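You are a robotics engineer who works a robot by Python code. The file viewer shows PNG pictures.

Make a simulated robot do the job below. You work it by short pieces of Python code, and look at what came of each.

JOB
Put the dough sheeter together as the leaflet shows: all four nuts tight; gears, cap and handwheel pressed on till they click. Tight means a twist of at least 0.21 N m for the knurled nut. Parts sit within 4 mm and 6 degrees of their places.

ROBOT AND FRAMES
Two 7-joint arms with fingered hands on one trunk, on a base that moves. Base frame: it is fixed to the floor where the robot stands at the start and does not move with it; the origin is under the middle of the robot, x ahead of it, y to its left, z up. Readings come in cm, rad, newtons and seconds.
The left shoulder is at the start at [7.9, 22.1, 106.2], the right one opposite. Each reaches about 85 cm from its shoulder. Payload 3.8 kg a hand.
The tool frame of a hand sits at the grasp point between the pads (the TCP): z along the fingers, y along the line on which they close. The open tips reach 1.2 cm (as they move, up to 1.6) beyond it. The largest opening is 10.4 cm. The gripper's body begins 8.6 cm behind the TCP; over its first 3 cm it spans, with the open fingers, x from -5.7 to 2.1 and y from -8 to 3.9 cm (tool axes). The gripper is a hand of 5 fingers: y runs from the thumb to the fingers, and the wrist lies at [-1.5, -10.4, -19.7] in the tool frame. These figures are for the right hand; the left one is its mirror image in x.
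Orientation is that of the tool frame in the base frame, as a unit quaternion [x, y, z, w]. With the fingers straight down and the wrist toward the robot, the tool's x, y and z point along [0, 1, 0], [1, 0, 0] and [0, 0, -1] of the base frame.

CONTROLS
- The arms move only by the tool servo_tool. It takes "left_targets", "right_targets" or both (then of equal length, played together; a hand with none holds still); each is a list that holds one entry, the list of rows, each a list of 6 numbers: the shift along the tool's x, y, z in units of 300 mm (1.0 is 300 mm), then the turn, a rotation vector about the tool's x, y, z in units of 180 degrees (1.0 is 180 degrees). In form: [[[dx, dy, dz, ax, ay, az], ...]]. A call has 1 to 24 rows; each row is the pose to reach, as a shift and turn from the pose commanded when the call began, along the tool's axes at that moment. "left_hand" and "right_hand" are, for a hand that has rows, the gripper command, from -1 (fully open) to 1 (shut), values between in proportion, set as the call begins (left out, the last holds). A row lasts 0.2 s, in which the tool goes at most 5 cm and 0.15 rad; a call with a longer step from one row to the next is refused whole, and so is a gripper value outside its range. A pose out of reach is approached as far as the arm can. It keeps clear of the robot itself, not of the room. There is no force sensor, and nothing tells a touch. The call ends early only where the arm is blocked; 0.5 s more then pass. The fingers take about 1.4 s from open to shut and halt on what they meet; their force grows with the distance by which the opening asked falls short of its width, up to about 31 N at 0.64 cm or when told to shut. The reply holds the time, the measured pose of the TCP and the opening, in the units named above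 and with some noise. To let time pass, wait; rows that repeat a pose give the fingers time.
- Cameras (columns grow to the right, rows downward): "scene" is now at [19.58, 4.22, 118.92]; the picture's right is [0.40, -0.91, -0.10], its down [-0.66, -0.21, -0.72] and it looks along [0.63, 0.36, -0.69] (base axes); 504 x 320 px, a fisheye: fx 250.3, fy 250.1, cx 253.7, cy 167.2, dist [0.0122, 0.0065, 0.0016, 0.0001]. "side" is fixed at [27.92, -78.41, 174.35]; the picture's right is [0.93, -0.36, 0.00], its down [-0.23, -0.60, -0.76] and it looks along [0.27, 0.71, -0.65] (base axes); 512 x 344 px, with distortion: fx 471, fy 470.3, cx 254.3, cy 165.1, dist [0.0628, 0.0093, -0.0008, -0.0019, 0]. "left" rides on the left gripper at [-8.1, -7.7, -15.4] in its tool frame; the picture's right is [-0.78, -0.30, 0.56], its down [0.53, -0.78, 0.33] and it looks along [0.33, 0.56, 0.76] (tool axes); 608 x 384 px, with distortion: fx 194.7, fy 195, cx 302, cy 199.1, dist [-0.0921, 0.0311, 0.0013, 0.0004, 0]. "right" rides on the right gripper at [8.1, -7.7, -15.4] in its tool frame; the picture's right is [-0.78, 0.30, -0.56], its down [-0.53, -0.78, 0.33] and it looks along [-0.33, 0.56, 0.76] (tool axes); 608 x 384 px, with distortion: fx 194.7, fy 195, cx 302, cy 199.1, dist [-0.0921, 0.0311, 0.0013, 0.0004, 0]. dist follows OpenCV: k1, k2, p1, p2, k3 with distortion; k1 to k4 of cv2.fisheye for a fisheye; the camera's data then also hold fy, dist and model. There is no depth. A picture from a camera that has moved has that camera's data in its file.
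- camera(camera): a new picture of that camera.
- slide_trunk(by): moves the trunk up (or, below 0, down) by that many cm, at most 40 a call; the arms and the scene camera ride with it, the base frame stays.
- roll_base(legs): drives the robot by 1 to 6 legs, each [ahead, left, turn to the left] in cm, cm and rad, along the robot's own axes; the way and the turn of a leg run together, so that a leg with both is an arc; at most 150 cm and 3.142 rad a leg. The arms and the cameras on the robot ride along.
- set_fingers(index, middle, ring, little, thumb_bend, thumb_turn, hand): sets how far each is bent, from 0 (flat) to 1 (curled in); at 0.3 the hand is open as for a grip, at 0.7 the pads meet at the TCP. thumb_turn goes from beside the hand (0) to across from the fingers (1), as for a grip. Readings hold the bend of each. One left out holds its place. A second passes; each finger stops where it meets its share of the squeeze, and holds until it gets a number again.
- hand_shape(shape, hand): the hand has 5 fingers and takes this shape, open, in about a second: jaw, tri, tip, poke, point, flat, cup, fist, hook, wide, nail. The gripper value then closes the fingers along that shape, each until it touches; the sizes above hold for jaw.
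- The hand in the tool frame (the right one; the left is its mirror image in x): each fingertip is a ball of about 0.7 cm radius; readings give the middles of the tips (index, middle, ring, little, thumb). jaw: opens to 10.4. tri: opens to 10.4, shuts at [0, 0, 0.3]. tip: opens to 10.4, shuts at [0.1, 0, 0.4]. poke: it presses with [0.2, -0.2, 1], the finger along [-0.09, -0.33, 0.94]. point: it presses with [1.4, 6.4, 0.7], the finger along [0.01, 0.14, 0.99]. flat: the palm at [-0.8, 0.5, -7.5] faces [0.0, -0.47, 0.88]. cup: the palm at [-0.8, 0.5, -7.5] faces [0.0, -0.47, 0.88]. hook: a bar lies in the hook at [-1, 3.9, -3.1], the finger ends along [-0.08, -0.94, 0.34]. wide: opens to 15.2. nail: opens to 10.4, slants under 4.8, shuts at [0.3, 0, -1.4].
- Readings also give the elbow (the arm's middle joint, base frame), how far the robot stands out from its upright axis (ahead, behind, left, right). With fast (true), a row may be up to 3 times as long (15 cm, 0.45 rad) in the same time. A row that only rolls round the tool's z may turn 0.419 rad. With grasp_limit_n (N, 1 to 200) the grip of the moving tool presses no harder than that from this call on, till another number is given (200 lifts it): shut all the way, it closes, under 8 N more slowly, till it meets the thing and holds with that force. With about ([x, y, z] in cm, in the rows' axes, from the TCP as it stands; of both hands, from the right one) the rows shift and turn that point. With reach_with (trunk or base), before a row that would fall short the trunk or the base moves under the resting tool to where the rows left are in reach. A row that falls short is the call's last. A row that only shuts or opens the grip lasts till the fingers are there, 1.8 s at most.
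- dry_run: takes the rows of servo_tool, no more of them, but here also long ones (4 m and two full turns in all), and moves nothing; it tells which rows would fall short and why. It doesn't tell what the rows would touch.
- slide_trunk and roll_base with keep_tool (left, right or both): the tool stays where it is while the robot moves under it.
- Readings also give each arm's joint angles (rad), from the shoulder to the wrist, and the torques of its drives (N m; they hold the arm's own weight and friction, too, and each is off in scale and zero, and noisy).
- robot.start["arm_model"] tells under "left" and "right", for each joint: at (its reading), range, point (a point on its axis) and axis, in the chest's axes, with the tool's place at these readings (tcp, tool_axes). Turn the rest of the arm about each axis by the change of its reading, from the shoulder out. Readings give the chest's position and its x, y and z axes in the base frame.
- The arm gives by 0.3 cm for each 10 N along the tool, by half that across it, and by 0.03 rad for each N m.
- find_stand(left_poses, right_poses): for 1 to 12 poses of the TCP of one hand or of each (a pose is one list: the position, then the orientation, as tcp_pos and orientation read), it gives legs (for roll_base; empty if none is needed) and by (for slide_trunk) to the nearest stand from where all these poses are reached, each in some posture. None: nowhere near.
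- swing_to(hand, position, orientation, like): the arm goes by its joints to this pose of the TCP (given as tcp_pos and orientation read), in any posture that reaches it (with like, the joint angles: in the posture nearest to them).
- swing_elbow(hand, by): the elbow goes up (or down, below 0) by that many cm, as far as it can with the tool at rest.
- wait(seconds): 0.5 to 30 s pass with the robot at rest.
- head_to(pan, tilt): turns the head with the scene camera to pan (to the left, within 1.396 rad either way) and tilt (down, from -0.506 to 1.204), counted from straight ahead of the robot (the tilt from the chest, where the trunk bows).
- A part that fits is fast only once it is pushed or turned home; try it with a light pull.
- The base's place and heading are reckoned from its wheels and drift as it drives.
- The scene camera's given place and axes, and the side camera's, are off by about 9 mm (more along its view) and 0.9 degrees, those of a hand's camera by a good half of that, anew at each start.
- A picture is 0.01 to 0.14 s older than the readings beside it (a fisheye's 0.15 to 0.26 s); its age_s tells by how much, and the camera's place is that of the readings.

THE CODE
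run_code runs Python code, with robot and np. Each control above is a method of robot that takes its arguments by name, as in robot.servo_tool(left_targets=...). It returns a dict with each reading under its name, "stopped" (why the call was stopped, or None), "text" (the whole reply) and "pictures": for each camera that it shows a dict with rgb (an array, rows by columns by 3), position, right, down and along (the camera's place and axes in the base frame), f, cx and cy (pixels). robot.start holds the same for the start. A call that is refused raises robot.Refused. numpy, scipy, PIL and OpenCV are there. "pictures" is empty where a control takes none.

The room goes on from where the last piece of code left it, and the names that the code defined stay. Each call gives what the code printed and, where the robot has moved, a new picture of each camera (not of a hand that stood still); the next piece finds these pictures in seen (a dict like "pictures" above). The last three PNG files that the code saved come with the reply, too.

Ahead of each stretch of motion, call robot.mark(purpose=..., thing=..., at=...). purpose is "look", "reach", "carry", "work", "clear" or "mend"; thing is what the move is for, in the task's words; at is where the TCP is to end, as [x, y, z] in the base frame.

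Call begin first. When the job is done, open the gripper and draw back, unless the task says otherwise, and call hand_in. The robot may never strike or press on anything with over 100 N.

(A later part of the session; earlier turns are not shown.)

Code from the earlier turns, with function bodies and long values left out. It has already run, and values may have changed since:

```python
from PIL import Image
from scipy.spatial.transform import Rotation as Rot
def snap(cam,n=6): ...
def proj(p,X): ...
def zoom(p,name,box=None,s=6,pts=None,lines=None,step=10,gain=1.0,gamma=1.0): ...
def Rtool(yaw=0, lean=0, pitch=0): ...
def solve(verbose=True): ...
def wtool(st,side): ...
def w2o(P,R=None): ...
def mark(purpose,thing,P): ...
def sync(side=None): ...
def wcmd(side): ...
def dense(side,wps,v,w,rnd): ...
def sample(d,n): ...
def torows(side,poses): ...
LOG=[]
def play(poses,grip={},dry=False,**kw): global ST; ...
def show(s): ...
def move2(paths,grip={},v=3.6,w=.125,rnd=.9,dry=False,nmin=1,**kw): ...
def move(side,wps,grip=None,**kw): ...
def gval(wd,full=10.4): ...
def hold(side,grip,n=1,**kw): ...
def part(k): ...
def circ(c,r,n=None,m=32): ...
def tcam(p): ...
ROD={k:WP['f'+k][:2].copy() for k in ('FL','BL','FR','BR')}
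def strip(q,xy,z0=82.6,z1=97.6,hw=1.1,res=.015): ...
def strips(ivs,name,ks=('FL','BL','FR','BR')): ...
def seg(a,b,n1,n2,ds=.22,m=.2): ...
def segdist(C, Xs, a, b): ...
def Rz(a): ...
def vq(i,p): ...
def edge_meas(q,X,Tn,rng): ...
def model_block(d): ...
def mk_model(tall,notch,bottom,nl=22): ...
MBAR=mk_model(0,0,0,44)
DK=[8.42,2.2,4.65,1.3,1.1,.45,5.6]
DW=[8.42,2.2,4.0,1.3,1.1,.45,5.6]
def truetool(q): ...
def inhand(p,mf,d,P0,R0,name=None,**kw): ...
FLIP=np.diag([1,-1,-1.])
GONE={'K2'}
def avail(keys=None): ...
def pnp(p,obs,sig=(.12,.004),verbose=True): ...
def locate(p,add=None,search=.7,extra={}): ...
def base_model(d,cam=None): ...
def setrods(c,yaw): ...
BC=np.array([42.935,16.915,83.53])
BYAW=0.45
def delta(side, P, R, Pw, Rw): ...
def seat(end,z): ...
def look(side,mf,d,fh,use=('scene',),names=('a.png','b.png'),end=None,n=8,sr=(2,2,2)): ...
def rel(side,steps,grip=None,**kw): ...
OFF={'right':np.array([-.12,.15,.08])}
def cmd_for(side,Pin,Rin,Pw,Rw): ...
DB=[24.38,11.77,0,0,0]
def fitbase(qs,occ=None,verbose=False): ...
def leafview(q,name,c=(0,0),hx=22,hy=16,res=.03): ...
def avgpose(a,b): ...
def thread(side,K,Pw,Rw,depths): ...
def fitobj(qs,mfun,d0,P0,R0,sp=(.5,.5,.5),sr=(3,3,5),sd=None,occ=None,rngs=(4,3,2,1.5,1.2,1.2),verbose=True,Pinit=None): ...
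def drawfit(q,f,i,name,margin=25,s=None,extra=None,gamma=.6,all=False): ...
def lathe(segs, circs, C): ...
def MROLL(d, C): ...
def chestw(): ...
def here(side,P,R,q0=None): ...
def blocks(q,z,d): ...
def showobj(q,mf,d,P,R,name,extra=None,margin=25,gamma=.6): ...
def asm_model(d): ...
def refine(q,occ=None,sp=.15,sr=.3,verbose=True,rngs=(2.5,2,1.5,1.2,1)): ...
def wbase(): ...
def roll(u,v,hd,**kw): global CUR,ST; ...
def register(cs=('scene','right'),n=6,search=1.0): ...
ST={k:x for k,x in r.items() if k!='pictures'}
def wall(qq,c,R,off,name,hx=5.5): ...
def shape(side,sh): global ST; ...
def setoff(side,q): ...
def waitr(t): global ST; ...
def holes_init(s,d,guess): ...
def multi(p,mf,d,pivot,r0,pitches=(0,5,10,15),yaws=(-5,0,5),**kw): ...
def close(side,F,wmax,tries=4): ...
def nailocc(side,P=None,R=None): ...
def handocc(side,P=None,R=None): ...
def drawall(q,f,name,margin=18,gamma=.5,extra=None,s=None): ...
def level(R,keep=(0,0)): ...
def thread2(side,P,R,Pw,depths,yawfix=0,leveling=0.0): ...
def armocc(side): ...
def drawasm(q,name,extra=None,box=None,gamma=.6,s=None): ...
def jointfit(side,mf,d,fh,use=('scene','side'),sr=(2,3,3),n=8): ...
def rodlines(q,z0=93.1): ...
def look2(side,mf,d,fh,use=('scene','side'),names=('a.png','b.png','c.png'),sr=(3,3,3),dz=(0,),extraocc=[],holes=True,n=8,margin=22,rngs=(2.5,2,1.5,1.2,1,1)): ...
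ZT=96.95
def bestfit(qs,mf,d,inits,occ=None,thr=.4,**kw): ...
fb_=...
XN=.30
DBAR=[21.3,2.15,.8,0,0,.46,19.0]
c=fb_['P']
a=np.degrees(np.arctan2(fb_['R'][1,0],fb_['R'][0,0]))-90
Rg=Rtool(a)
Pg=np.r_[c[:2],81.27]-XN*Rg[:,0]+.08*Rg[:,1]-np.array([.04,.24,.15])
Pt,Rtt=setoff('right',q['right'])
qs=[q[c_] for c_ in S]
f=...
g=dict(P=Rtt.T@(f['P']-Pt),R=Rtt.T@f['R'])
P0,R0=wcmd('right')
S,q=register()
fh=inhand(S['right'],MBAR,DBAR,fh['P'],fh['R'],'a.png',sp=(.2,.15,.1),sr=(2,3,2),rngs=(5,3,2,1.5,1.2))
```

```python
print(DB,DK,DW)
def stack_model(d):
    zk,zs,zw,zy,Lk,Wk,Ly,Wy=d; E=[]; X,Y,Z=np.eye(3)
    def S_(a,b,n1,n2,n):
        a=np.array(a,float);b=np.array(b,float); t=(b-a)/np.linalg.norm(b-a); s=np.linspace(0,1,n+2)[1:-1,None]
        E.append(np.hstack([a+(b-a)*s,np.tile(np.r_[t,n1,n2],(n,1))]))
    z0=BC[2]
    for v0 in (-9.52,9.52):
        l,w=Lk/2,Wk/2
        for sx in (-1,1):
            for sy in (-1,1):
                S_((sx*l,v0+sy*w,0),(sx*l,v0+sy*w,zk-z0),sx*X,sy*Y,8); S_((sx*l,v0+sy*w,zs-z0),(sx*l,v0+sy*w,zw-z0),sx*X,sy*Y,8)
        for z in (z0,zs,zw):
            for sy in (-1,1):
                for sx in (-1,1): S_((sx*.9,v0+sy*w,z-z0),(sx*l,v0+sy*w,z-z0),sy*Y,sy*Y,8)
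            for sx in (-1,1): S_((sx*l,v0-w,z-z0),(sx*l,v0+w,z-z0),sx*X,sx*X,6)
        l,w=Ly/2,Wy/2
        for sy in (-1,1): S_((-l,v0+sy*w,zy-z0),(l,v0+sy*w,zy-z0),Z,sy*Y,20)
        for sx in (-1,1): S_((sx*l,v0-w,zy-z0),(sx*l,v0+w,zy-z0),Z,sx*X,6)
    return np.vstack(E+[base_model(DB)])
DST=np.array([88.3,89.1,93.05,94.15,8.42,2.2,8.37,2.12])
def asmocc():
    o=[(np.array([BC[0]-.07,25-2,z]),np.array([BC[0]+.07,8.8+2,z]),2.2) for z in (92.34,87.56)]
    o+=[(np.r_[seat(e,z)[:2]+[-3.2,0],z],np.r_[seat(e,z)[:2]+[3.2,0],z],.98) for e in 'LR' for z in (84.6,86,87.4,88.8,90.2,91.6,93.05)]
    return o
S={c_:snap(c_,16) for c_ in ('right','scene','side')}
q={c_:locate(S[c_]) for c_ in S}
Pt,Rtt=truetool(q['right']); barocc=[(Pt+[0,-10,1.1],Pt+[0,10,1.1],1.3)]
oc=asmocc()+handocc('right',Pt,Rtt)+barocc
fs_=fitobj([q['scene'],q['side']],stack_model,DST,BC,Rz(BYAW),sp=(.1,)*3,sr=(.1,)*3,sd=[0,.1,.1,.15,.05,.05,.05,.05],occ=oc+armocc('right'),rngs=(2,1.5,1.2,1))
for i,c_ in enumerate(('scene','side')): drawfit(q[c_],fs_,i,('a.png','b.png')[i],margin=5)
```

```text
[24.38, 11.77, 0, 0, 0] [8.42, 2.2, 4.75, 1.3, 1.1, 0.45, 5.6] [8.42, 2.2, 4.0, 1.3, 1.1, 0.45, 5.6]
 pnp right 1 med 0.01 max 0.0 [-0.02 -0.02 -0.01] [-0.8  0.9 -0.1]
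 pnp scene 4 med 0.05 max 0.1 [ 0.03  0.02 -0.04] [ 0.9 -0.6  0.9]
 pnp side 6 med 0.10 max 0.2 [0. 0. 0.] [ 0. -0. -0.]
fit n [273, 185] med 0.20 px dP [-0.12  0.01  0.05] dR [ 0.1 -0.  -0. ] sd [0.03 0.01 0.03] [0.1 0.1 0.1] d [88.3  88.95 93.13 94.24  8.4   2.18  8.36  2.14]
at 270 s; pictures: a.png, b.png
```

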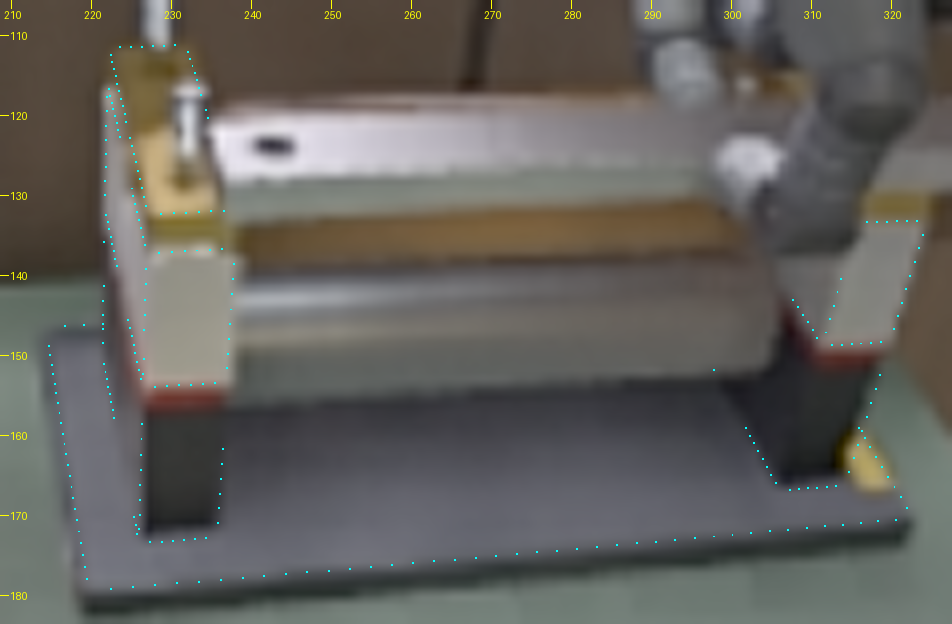

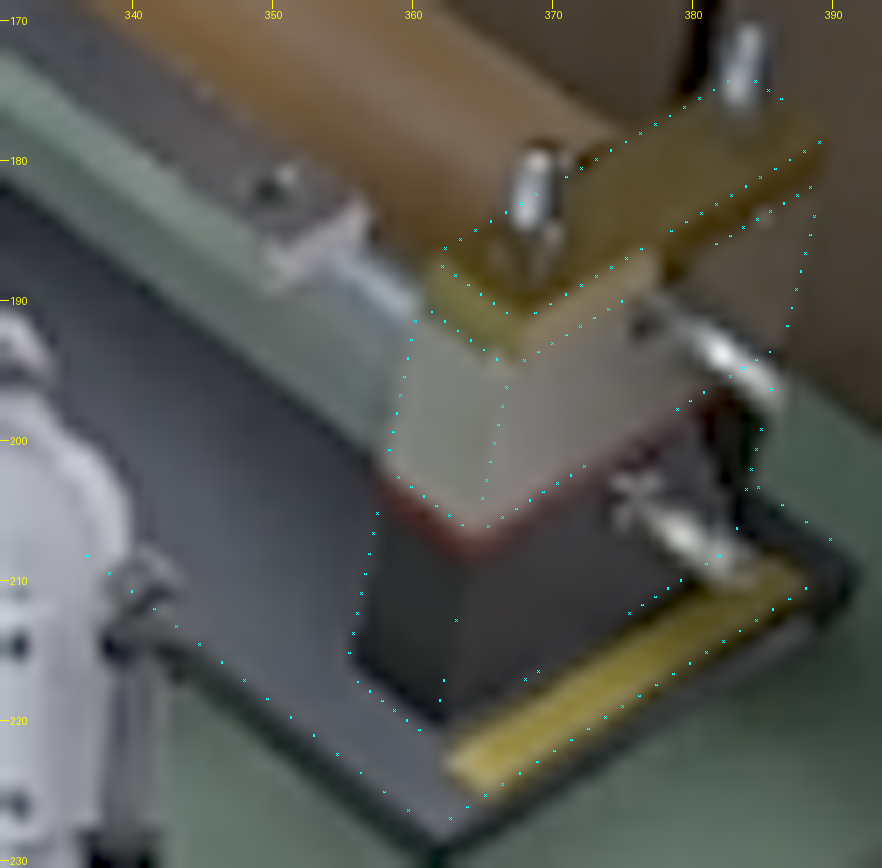

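```python
DST=np.array([88.3,88.95,93.1,94.22,8.41,2.19,8.36,2.13])
EASM=stack_model(DST)
def asm_model(d): return EASM
def look2(side,mf,d,fh,use=('scene','side'),names=('a.png','b.png','c.png'),sr=(3,3,3),dz=(0,),objocc=None,holes=True,n=8,margin=22,rngs=(2.5,2,1.5,1.2,1,1),sp=(.4,.4,.4),draw=True,fitocc=[]):
    S={c:snap(c,n) for c in (side,)+tuple(use)}; q={c:locate(S[c]) for c in S}
    Pt,Rtt=truetool(q[side]); ho=handocc(side,Pt,Rtt)
    oc=asmocc()+ho+EXOCC+(objocc(Pt+Rtt@fh['P'],Rtt@fh['R']) if objocc else [])
    qs=[refine(q[c],oc+(armocc(side) if c!=side else []),sp=.15,sr=.15 if c!=side else .25,verbose=True) for c in S]
    Pt,Rtt=truetool(qs[0]); Pc,Rc=wcmd(side); print(' true-cmd',(Pt-Pc).round(2),np.degrees(Rot.from_matrix(Rtt@Rc.T).as_rotvec()).round(2))
    f=bestfit(qs,mf,d,[(Pt+Rtt@fh['P']+[0,0,z],Rtt@fh['R']) if np.isscalar(z) else (Pt+Rtt@fh['P']+[0,0,z[0]],Rtt@fh['R']@Rot.from_euler('y',z[1],degrees=True).as_matrix()) for z in dz],occ=ho+armocc(side)+fitocc,rngs=rngs,sr=sr,sp=sp)
    g=dict(P=Rtt.T@(f['P']-Pt),R=Rtt.T@f['R'])
    print(' P',f['P'].round(2),'tilt',np.degrees(f['R'][:2,2]).round(1),'in tool',g['P'].round(2),np.degrees(Rot.from_matrix(FLIP.T@g['R']).as_rotvec()).round(1))
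    if holes:
        h=[f['P']+f['R']@np.array([s*d[6]/2,0,-d[2]]) for s in (-1,1)]
        print(' bottom holes off',np.round([min([(x[:2]-r) for r in ROD.values()],key=np.linalg.norm) for x in h],2).tolist(),'z',np.round([x[2] for x in h],2))
    if draw:
        for i,nm in enumerate(names[:len(qs)]): drawall(qs[i],dict(X=f['Xs'][i]),nm,margin=margin,extra=rodlines(qs[i],94.3))
    return dict(S=S,qs=qs,f=f,fh=g,Pt=Pt,Rt=Rtt)
EXOCC=[]
barocc=lambda P,R:[(P+R@[-10,0,-.4],P+R@[10,0,-.4],1.25)]
def pair(k,z): return np.r_[(ROD[k+'L']+ROD[k+'R'])/2,z]
RBAR=Rz(BYAW+90)
g=dict(P=np.array([.28,-.03,-1.48]),R=FLIP@Rot.from_rotvec(np.radians([-.3,.3,.3])).as_matrix())
OFF['right']=np.array([0,.12,.12])
T=cmd_for('right',g['P'],g['R'],pair('B',ZT+.8+.6),RBAR); here('right',*T)
P0,R0=wcmd('right')
move('right',[(T[0]+[-3,0,1.8],T[1]),(T[0]+[0,0,.9],T[1],.6),(T[0],T[1],.3)],v=2.5,rnd=.6)
K=look2('right',MBAR,DBAR,g,objocc=barocc,dz=((0,0),(0,1.5),(0,-1.5)),sr=(2,2,2),margin=10)
```

```text
right [45.8 16.5 96.7] err 0.0 0.0 d 45 [ 1.78  1.07 -1.31  1.71  1.13 -1.38  0.83] elbow [ 12.  -7. 108.]
right t 272.0 P [45.73 16.62 96.79] err [-0.03  0.07  0.04] [-0.2 -0.2  0.2] w 1.74 q [ 1.77  1.07 -1.3   1.72  1.12 -1.38  0.84]
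 pnp right 1 med 0.01 max 0.0 [-0.01  0.04  0.01] [ 1.4  0.3 -0.3]
 pnp scene 4 med 0.03 max 0.1 [ 0.01  0.01 -0.03] [1.4 0.  0.4]
 pnp side 6 med 0.10 max 0.2 [0. 0. 0.] [ 0. -0.  0.]
fit n [181] med 0.21 px dP [ 0.03  0.03 -0.15] dR [ 0.7 -0.2 -0.1] sd [0.01 0.01 0.02] [0.1 0.1 0.1] d 
fit n [349] med 0.19 px dP [ 0.02 -0.05 -0.14] dR [0.1 0.  0.1] sd [0.04 0.02 0.03] [0.1 0.1 0.1] d 
fit n [239] med 0.19 px dP [ 0.07  0.09 -0.08] dR [-0.1  0.  -0.1] sd [0.07 0.06 0.08] [0.1 0.1 0.1] d 
 true-cmd [0.01 0.34 0.02] [-1.    0.01  0.28]
scores [144, 105, 88]
 P [45.46 17.12 98.6 ] tilt [ 2.4 -0.1] in tool [ 0.22 -0.32 -1.82] [ 2.1 -0.7 -1.9]
 bottom holes off [[-0.62, 0.21], [0.01, 0.16]] z [97.8 97.8]
at 272 s; pictures: scene, right, side, a.png, b.png, c.png
```

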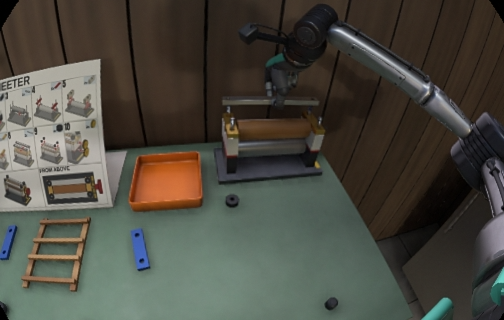

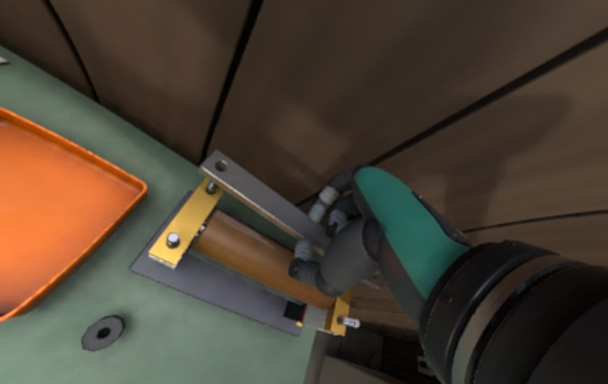

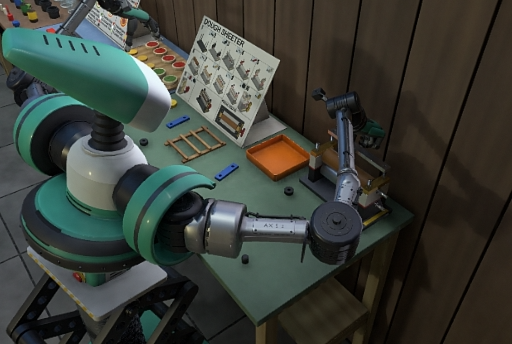

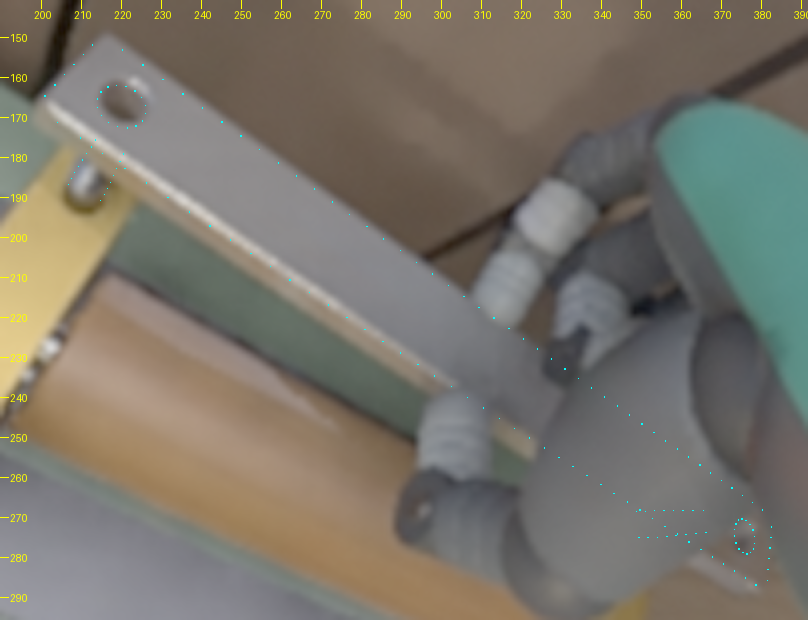

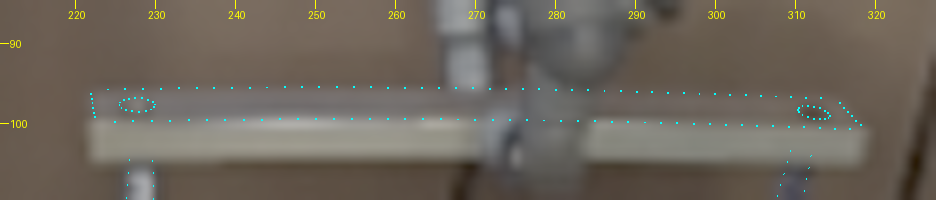

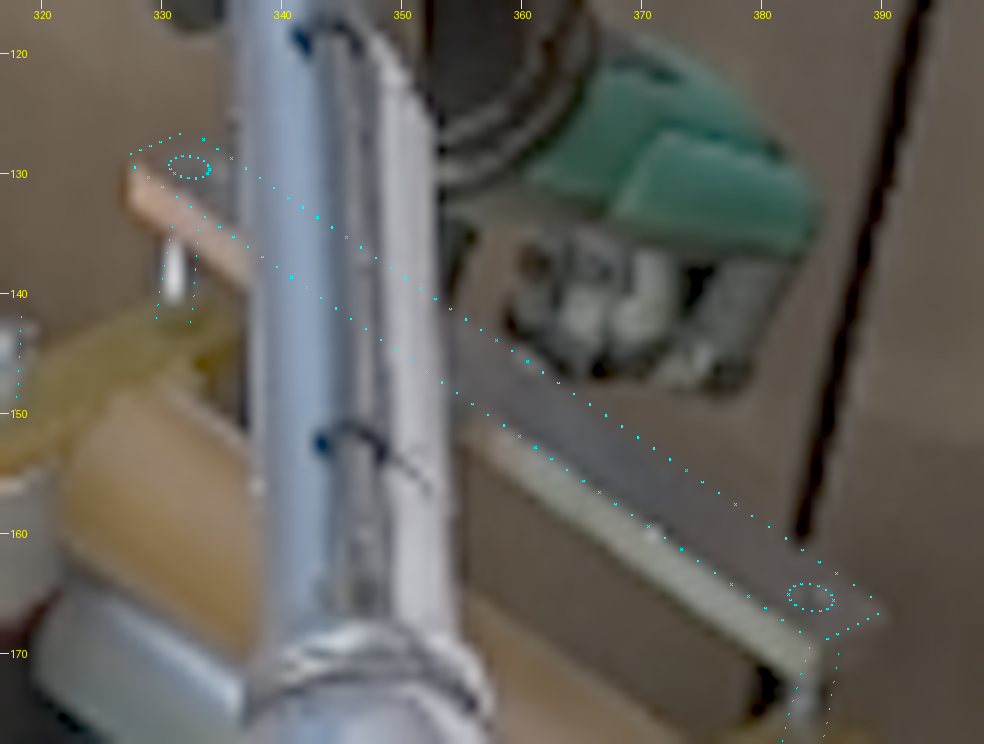

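```python
MBAR2=mk_model(True,False,True,nl=44)
qs=K['qs']; Pt,Rtt=K['Pt'],K['Rt']; f=K['f']
occ=handocc('right',Pt,Rtt)+armocc('right')
def rep(f,d=DBAR):
    h=[f['P']+f['R']@np.array([s*d[6]/2,0,-d[2]]) for s in (-1,1)]
    print('  ',f['P'].round(2),np.degrees(f['R'][:2,2]).round(1),np.round([min([(x[:2]-r) for r in ROD.values()],key=np.linalg.norm) for x in h],2).tolist(),'z',np.round([x[2] for x in h],2))
for sub in ([0,1,2],[0,1],[1,2],[0,2]):
    f2=fitobj([qs[i] for i in sub],MBAR2,DBAR,f['P'],f['R'],occ=occ,rngs=(2,1.5,1.2,1,1),sr=(2,2,2),sd=[0,0,.05,0,0,0,0]); rep(f2)
f2=fitobj(qs,MBAR2,DBAR,f['P'],f['R'],occ=occ,rngs=(2,1.5,1.2,1,1),sr=(2,2,2))
def pts(q,X): return [np.array([u,u+.05]) for u in proj(q,X)]
def endviews(qs,f,names=('a.png','b.png','c.png'),k='B'):
    ims=[]
    for i,q_ in enumerate(qs):
        row=[]
        for e in 'LR':
            c_=proj(q_,np.r_[ROD[k+e],96.6])[0]; h=24 if i==0 else 13
            zoom(q_,'t.png',(int(c_[0]-h),int(c_[1]-h),int(c_[0]+h),int(c_[1]+h)),s=480//(2*h),gamma=.55,lines=rodlines(q_,94.3)+pts(q_,f['Xs'][i]))
            row.append(np.array(Image.open('t.png').convert('RGB').resize((480,480))))
        ims.append(np.hstack(row))
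    for im,nm in zip(ims,names): Image.fromarray(im).save(nm)
endviews(qs,f2)
```

```text
fit n [115, 167, 90] med 0.17 px dP [ 0.03 -0.09 -0.11] dR [-2.3  0.3 -0.6] sd [0.01 0.01 0.02] [0.5 0.1 0.1] d [21.3   2.15  0.9   0.    0.    0.46 19.  ]
   [45.55 17.15 98.49] [0.  0.4] [[-0.6, 0.23], [0.22, 0.18]] z [97.74 97.63]
fit n [115, 166] med 0.15 px dP [ 0.04 -0.09 -0.12] dR [-2.7  0.5 -0.7] sd [0.01 0.01 0.02] [0.5 0.1 0.1] d [21.3   2.15  0.88  0.    0.    0.46 19.  ]
   [45.55 17.16 98.48] [-0.4  0.5] [[-0.61, 0.24], [0.25, 0.19]] z [97.76 97.59]
fit n [166, 94] med 0.15 px dP [ 0.03 -0.01 -0.02] dR [ 0.1  0.1 -0.2] sd [0.02 0.09 0.04] [0.7 0.3 0.6] d [21.3   2.15  0.97  0.    0.    0.46 19.  ]
   [45.47 17.16 98.57] [2.5 0. ] [[-0.65, 0.24], [0.04, 0.19]] z [97.79 97.76]
fit n [113, 88] med 0.16 px dP [ 0.03 -0.1  -0.15] dR [-2.6  0.1 -0.5] sd [0.02 0.03 0.04] [0.7 0.3 0.2] d [21.3   2.15  0.84  0.    0.    0.46 19.  ]
   [45.55 17.15 98.44] [-0.2  0.1] [[-0.58, 0.23], [0.22, 0.18]] z [97.66 97.63]
fit n [114, 167, 91] med 0.22 px dP [ 0.03 -0.09 -0.12] dR [-2.8  0.3 -0.6] sd [0.01 0.01 0.02] [0.5 0.1 0.1] d
at 272 s; pictures: a.png, b.png, c.png
```

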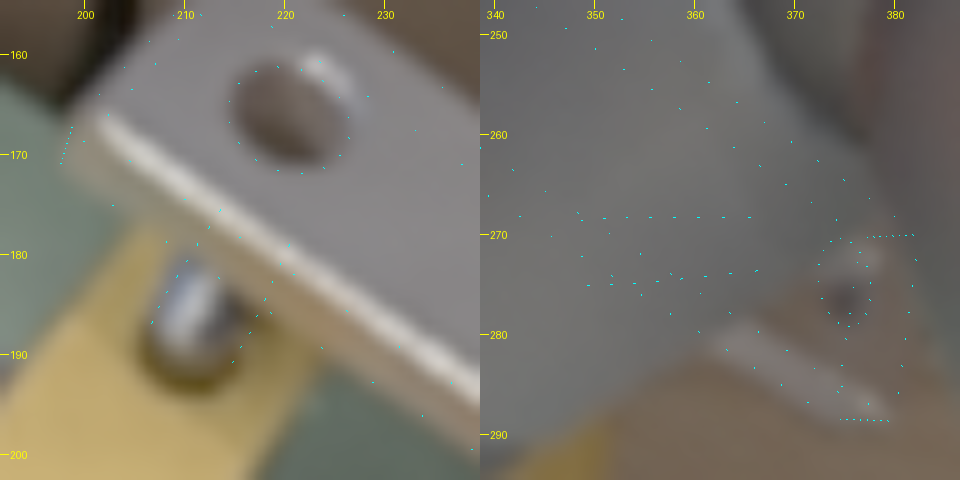

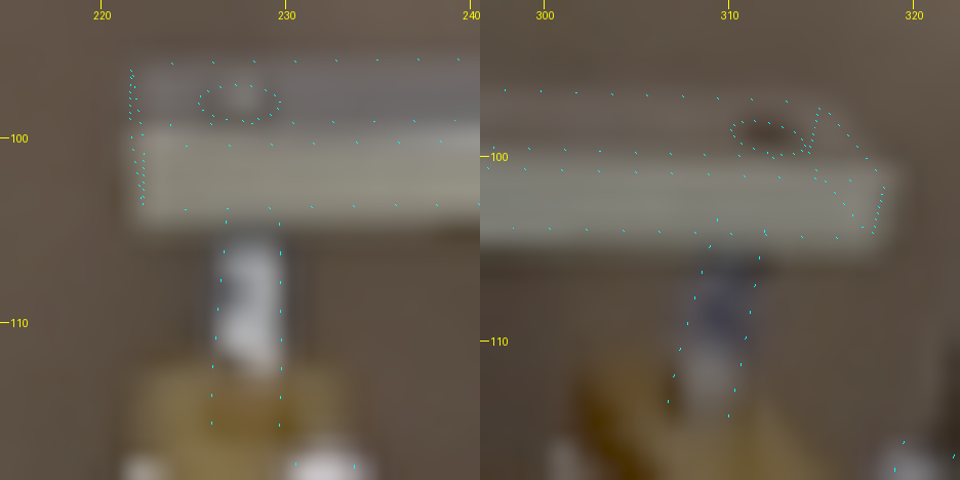

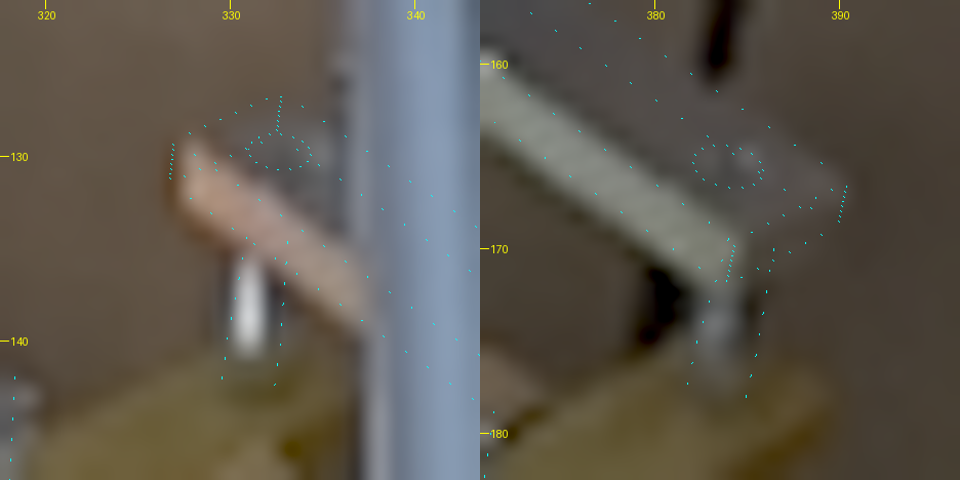

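```python
DBAR=[21.3,2.15,.86,0,0,.46,19.02]
def baralign(side,f,k,zl,zr,off=(0,0),gain=1.0):
    # command that brings the bottom holes of bar f over rods k+'L'/'R' at heights zl,zr
    h=[f['P']+f['R']@np.array([s*DBAR[6]/2,0,-DBAR[2]]) for s in (-1,1)]
    if h[0][1]>h[1][1]: h=h[::-1]
    t=[np.r_[ROD[k+'R']+off,zr],np.r_[ROD[k+'L']+off,zl]]
    a=(h[1]-h[0])/np.linalg.norm(h[1]-h[0]); b=(t[1]-t[0])/np.linalg.norm(t[1]-t[0])
    D=Rot.from_rotvec(gain*np.cross(a,b)).as_matrix()
    T=delta(side,(h[0]+h[1])/2,np.eye(3),(t[0]+t[1])/2,D)
    print(' corr',(T[0]-wcmd(side)[0]).round(2),np.degrees(Rot.from_matrix(D).as_rotvec()).round(2)); return T
f2=fitobj(qs,MBAR2,DBAR,f2['P'],f2['R'],occ=occ,rngs=(2,1.5,1.2,1,1),sr=(2,2,2)); rep(f2,DBAR)
g=dict(P=Rtt.T@(f2['P']-Pt),R=Rtt.T@f2['R'])
T=baralign('right',f2,'B',ZT+.2,ZT+.5,off=(.03,0))
move('right',[T],v=.3,w=.012,nmin=5)
K=look2('right',MBAR2,DBAR,g,objocc=barocc,dz=((0,0),(0,1),(0,-1)),sr=(2,2,2),draw=False)
endviews(K['qs'],K['f'])
```

```text
fit n [114, 168, 90] med 0.16 px dP [ 0.01 -0.01 -0.02] dR [-0.7  0.1 -0.1] sd [0.01 0.01 0.01] [0.5 0.1 0.1] d 
   [45.55 17.16 98.45] [-1.1  0.5] [[-0.59, 0.23], [0.26, 0.19]] z [97.67 97.52]
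 corr [ 0.22 -0.21 -0.29] [-0.45  0.04  2.57]
right t 273.7 P [45.86 16.43 96.41] err [-0.12  0.1  -0.05] [ 0.  -0.2  0.1] w 1.74 q [ 1.76  1.08 -1.3   1.71  1.14 -1.35  0.78]
 pnp right 1 med 0.01 max 0.0 [-0.03  0.08  0.01] [ 2.4  1.1 -0.3]
 pnp scene 4 med 0.05 max 0.1 [ 0.01  0.02 -0.03] [ 1.4 -0.1  0.7]
 pnp side 6 med 0.10 max 0.2 [0. 0. 0.] [ 0. -0.  0.]
fit n [182] med 0.13 px dP [ 0.06 -0.1  -0.11] dR [ 0.1 -0.2 -0.1] sd [0.01 0.01 0.02] [0.1 0.1 0.1] d 
fit n [347] med 0.18 px dP [ 0.   -0.03 -0.12] dR [0.1 0.  0.1] sd [0.04 0.02 0.03] [0.1 0.1 0.1] d 
fit n [250] med 0.20 px dP [ 0.07  0.09 -0.08] dR [-0.1  0.  -0.1] sd [0.07 0.06 0.08] [0.1 0.1 0.1] d 
 true-cmd [-0.11  0.36  0.1 ] [ 0.05 -0.04  0.2 ]
scores [276, 273, 270]
 P [45.73 17.   98.07] tilt [-2.3  1.1] in tool [ 0.31 -0.13 -1.51] [-2.5  1.  -3.1]
 bottom holes off [[-0.08, 0.06], [0.15, 0.03]] z [97.39 97.03]
at 274 s; pictures: scene, side, a.png, b.png, c.png
```

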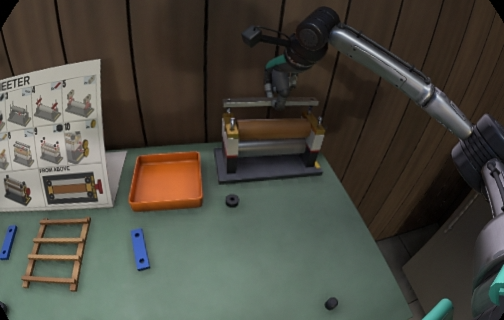

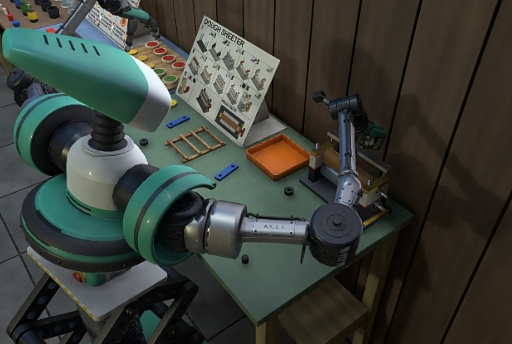

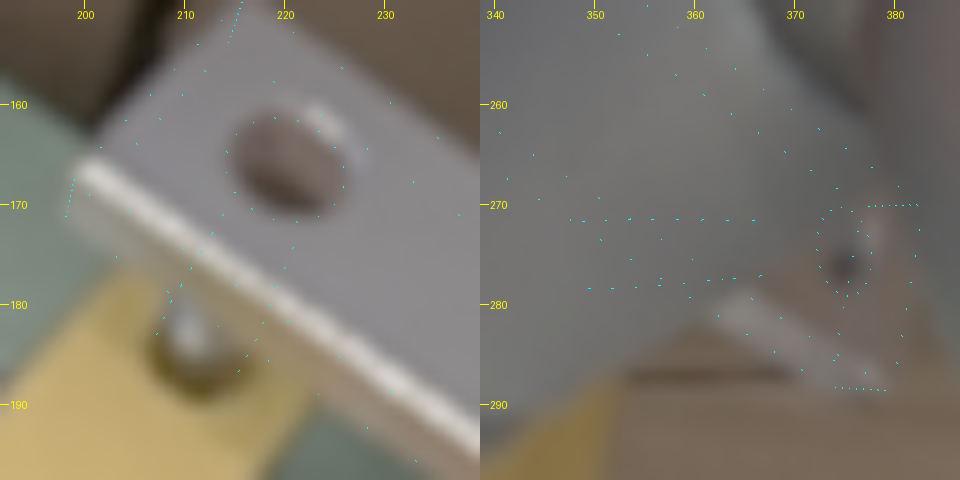

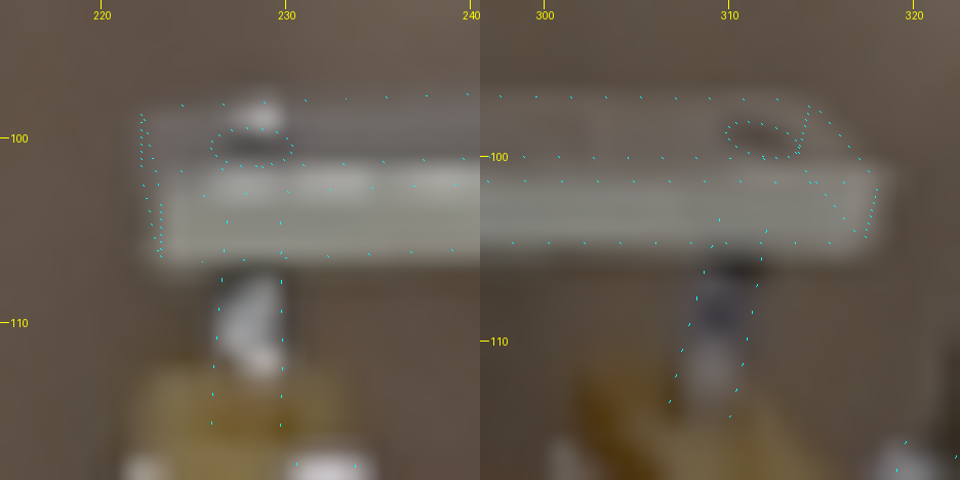

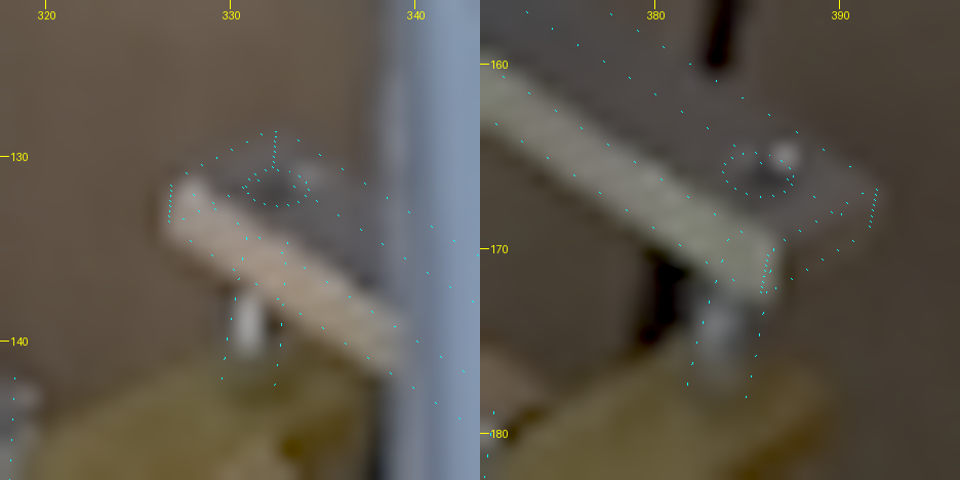

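```python
f=K['f']; g=K['fh']
T=baralign('right',f,'B',97.05,97.35,off=(.03,0))
play({'right':[(T[0]+[0,0,-d],T[1]) for d in (0,0,.15,.3,.45,.6,.75)]})
print(ST['right_joint torques'])
K=look2('right',MBAR2,DBAR,g,objocc=barocc,dz=((0,0),(.2,1.5),(.2,-1.5),(.4,0),(.3,3),(.3,-3)),sr=(2,2,2),draw=False)
endviews(K['qs'],K['f'])
```

```text
corr [ 0.   -0.04 -0.01] [0.19 0.01 0.69]
right t 275.4 P [45.93 16.42 95.74] err [-0.06  0.12  0.04] [-0.2 -0.2 -0.2] w 1.73 q [ 1.74  1.08 -1.3   1.71  1.13 -1.33  0.78]
[16.05, 0.68, 10.29, -0.37, -0.48, 0.61, 0.0]
 pnp right 1 med 0.01 max 0.0 [ 0.04  0.07 -0.  ] [ 2.2 -1.1 -0.5]
 pnp scene 4 med 0.05 max 0.1 [ 0.01  0.01 -0.03] [ 1.5 -0.   0.6]
 pnp side 6 med 0.10 max 0.2 [0. 0. 0.] [ 0. -0.  0.]
fit n [172] med 0.18 px dP [ 0.05 -0.01 -0.01] dR [ 0.4 -0.3 -0.1] sd [0.01 0.01 0.02] [0.1 0.1 0.1] d 
fit n [341] med 0.17 px dP [ 0.01 -0.04 -0.12] dR [0.1 0.  0.1] sd [0.04 0.02 0.03] [0.1 0.1 0.1] d 
fit n [253] med 0.19 px dP [ 0.05  0.09 -0.08] dR [-0.1  0.  -0.1] sd [0.07 0.06 0.08] [0.1 0.1 0.1] d 
 true-cmd [-0.01  0.4   0.05] [-0.65 -0.02  0.02]
scores [255, 217, 217, 193, 179]
 P [45.77 16.92 97.4 ] tilt [1.5 2.6] in tool [ 0.22 -0.2  -1.65] [ 1.3  1.9 -1.1]
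 bottom holes off [[0.33, -0.03], [-0.31, -0.08]] z [96.95 96.13]
at 275 s; pictures: scene, right, side, a.png, b.png, c.png
```

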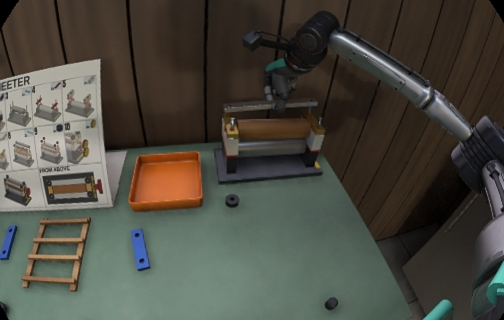

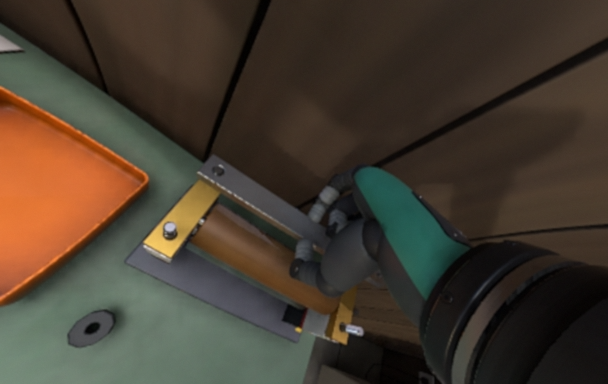

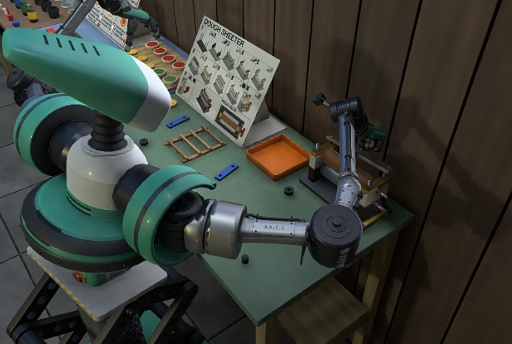

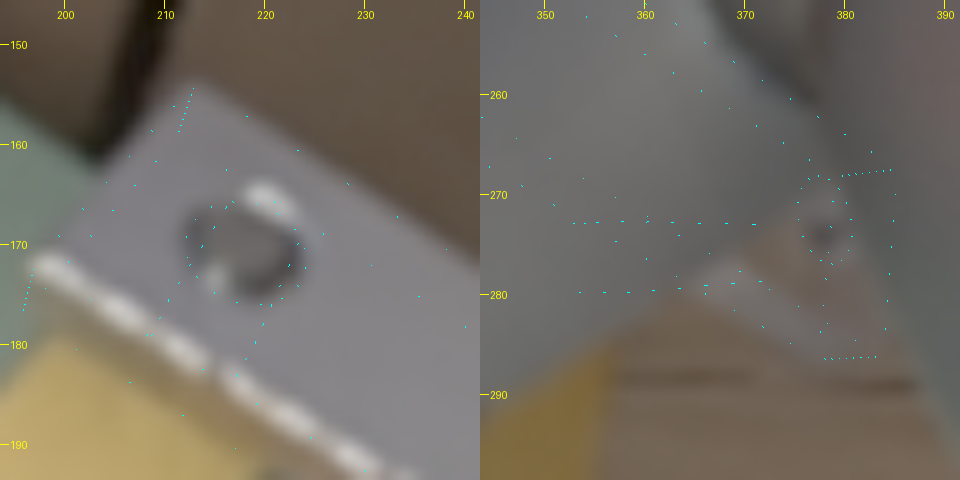

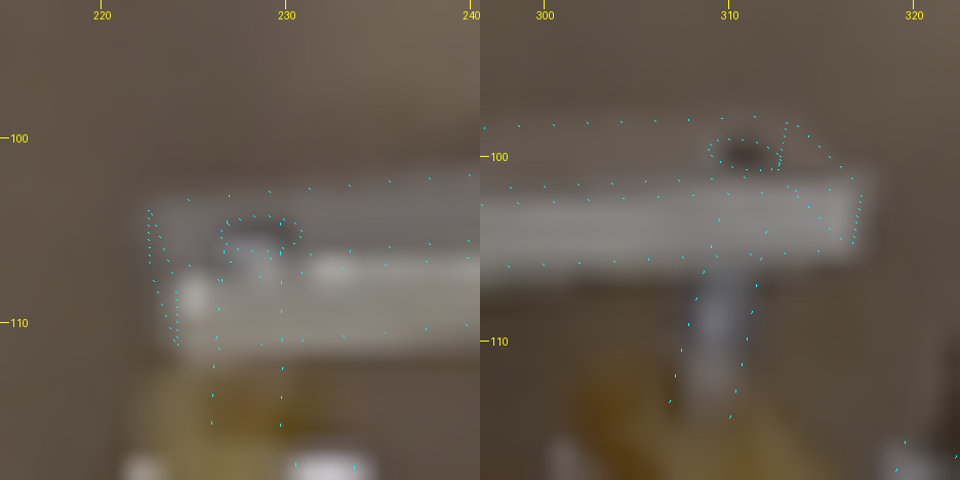

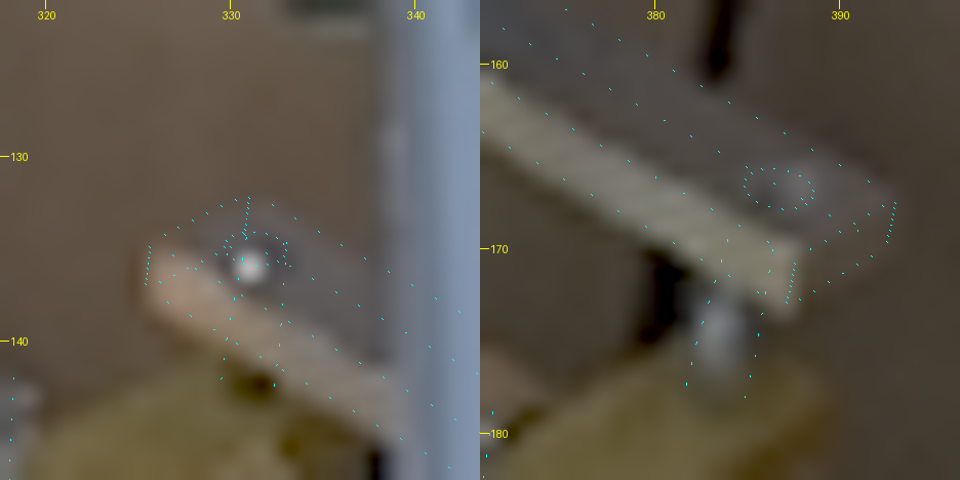

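```python
f=K['f']; g=K['fh']; P0,R0=wcmd('right')
play({'right':[(P0+[-.16*s,0.02*s,-.15*s2],Rz(-1.2*s)@R0) for s,s2 in ((.25,0),(.5,.2),(.75,.5),(1,1),(1,1.6),(1,2.2))]})
print(ST['right_joint torques'])
K=look2('right',MBAR2,DBAR,g,objocc=barocc,dz=((0,0),(0,1.5),(0,-1.5),(0,-3),(.2,1.5),(.2,0)),sr=(2,2,2),draw=False)
endviews(K['qs'],K['f'])
```

```text
right t 276.9 P [45.78 16.48 95.34] err [-0.04  0.16 -0.03] [-0.2 -0.2  0.1] w 1.73 q [ 1.74  1.09 -1.3   1.72  1.12 -1.34  0.8 ]
[16.13, 1.41, 10.57, -0.25, -0.51, 0.61, 0.01]
 pnp right 1 med 0.00 max 0.0 [-0.03 -0.02  0.  ] [-0.5  1.   0.2]
 pnp scene 4 med 0.03 max 0.1 [ 0.    0.   -0.02] [1.5 0.  0.5]
 pnp side 6 med 0.10 max 0.2 [0. 0. 0.] [ 0. -0.  0.]
fit n [170] med 0.20 px dP [ 0.07 -0.01 -0.08] dR [ 0.3 -0.3 -0.1] sd [0.01 0.01 0.02] [0.1 0.1 0.1] d 
fit n [337] med 0.19 px dP [ 0.02 -0.05 -0.15] dR [0.1 0.  0.1] sd [0.04 0.02 0.03] [0.1 0.1 0.1] d 
fit n [252] med 0.20 px dP [ 0.06  0.09 -0.07] dR [-0.   0.  -0.1] sd [0.07 0.06 0.08] [0.1 0.1 0.1] d 
 true-cmd [-0.    0.37  0.06] [-0.49  0.12  0.35]
scores [286, 286, 286, 284, 281]
 P [45.61 16.9  97.02] tilt [-1.5  1.9] in tool [ 0.21 -0.22 -1.59] [-2.   1.5 -1.6]
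 bottom holes off [[-0.02, -0.05], [-0.18, -0.08]] z [96.47 95.85]
at 277 s; pictures: scene, right, side, a.png, b.png, c.png
```

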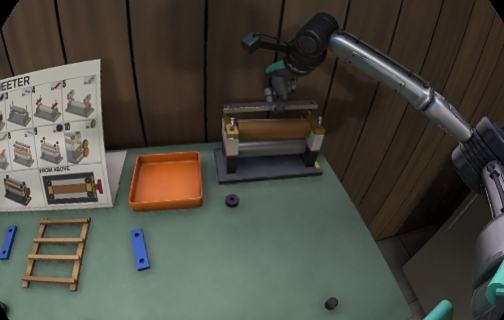

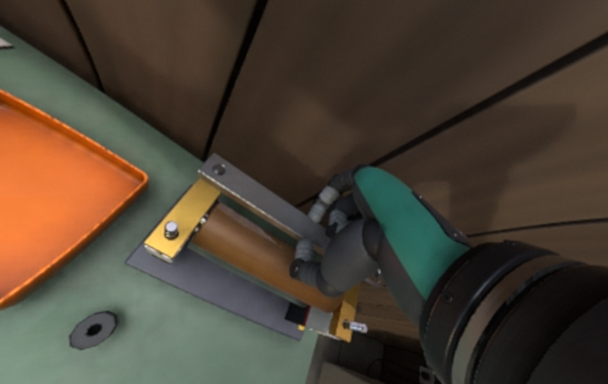

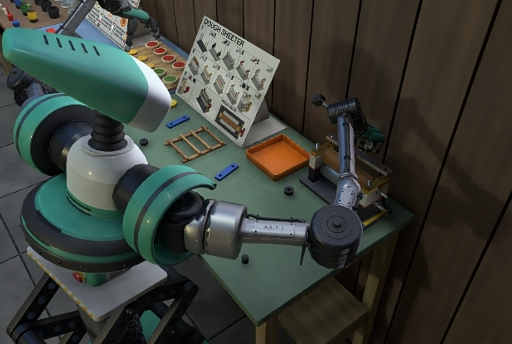

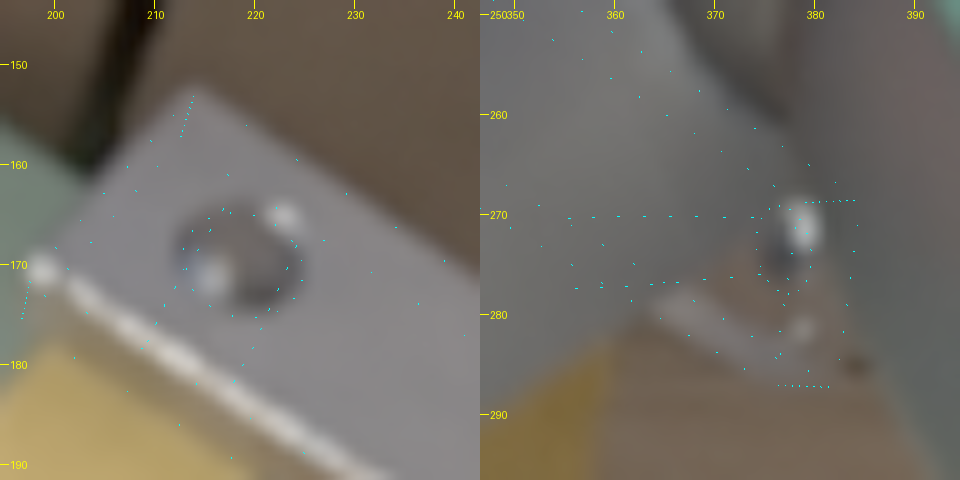

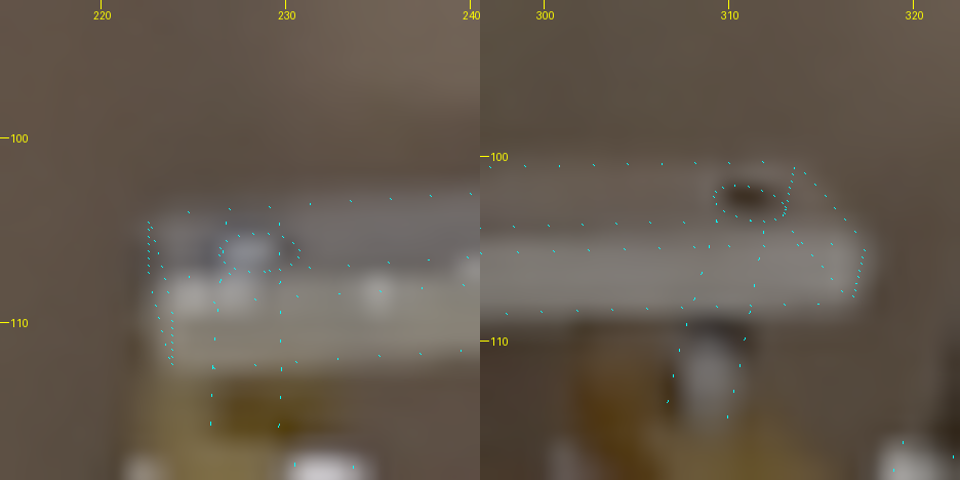

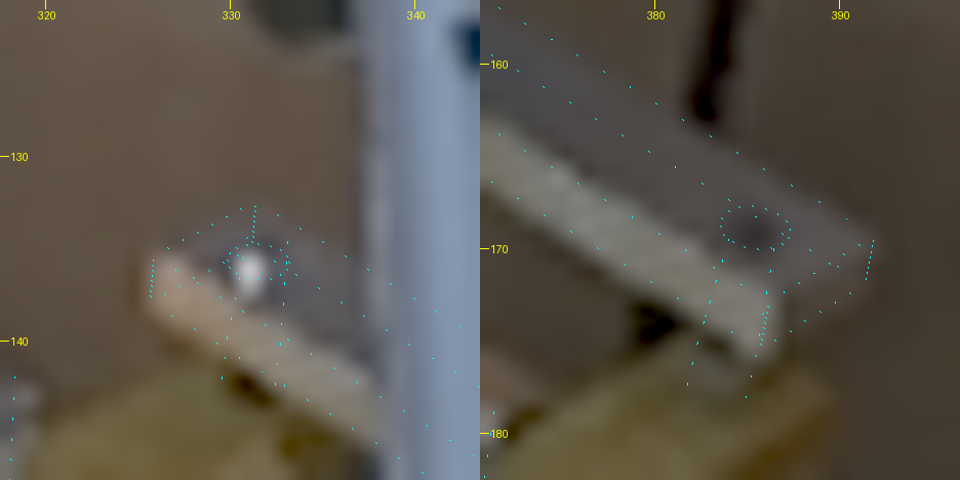

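```python
f=K['f']; g=K['fh']
T=baralign('right',f,'B',95.95,96.2,off=(0.0,-.01))
play({'right':[(T[0]+[0,0,-d],T[1]) for d in (0,.2,.45,.7,.95,1.15,1.3)]})
print(ST['right_joint torques'])
K=look2('right',MBAR2,DBAR,g,objocc=barocc,dz=((0,0),(0,1.5),(0,-1.5),(.3,-2),(.3,2),(.5,0)),sr=(2,2,2),draw=False)
endviews(K['qs'],K['f'])
```

```text
corr [ 0.1   0.07 -0.1 ] [ 1.13  0.   -0.48]
right t 278.8 P [45.82 16.49 93.93] err [-0.1   0.1  -0.04] [-0.1  0.2 -0. ] w 1.69 q [ 1.71  1.09 -1.31  1.73  1.12 -1.31  0.82]
[15.98, 0.67, 10.65, -0.56, -0.45, 0.68, -0.09]
 pnp right 1 med 0.01 max 0.0 [-0.14  0.01  0.02] [0.5 3.8 0.2]
 pnp scene 4 med 0.02 max 0.1 [ 0.    0.   -0.02] [1.7 0.1 1. ]
 pnp side 6 med 0.10 max 0.2 [0. 0. 0.] [ 0. -0.  0.]
fit n [165] med 0.25 px dP [0.09 0.04 0.08] dR [ 0.7 -0.2 -0. ] sd [0.01 0.01 0.02] [0.1 0.1 0.1] d 
fit n [324] med 0.19 px dP [ 0.01 -0.03 -0.15] dR [0.1 0.  0.1] sd [0.04 0.02 0.03] [0.1 0.1 0.1] d 
fit n [236] med 0.23 px dP [ 0.05  0.1  -0.09] dR [-0.   0.  -0.1] sd [0.07 0.06 0.08] [0.1 0.1 0.1] d 
 true-cmd [-0.12  0.4  -0.07] [-0.93  0.44  0.14]
scores [272, 271, 271, 229, 205]
 P [45.58 16.93 95.54] tilt [-1.1  1. ] in tool [ 0.15 -0.24 -1.63] [-1.8  1.2 -0.7]
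 bottom holes off [[-0.02, -0.01], [-0.26, -0.04]] z [94.85 94.52]
at 279 s; pictures: scene, right, side, a.png, b.png, c.png
```

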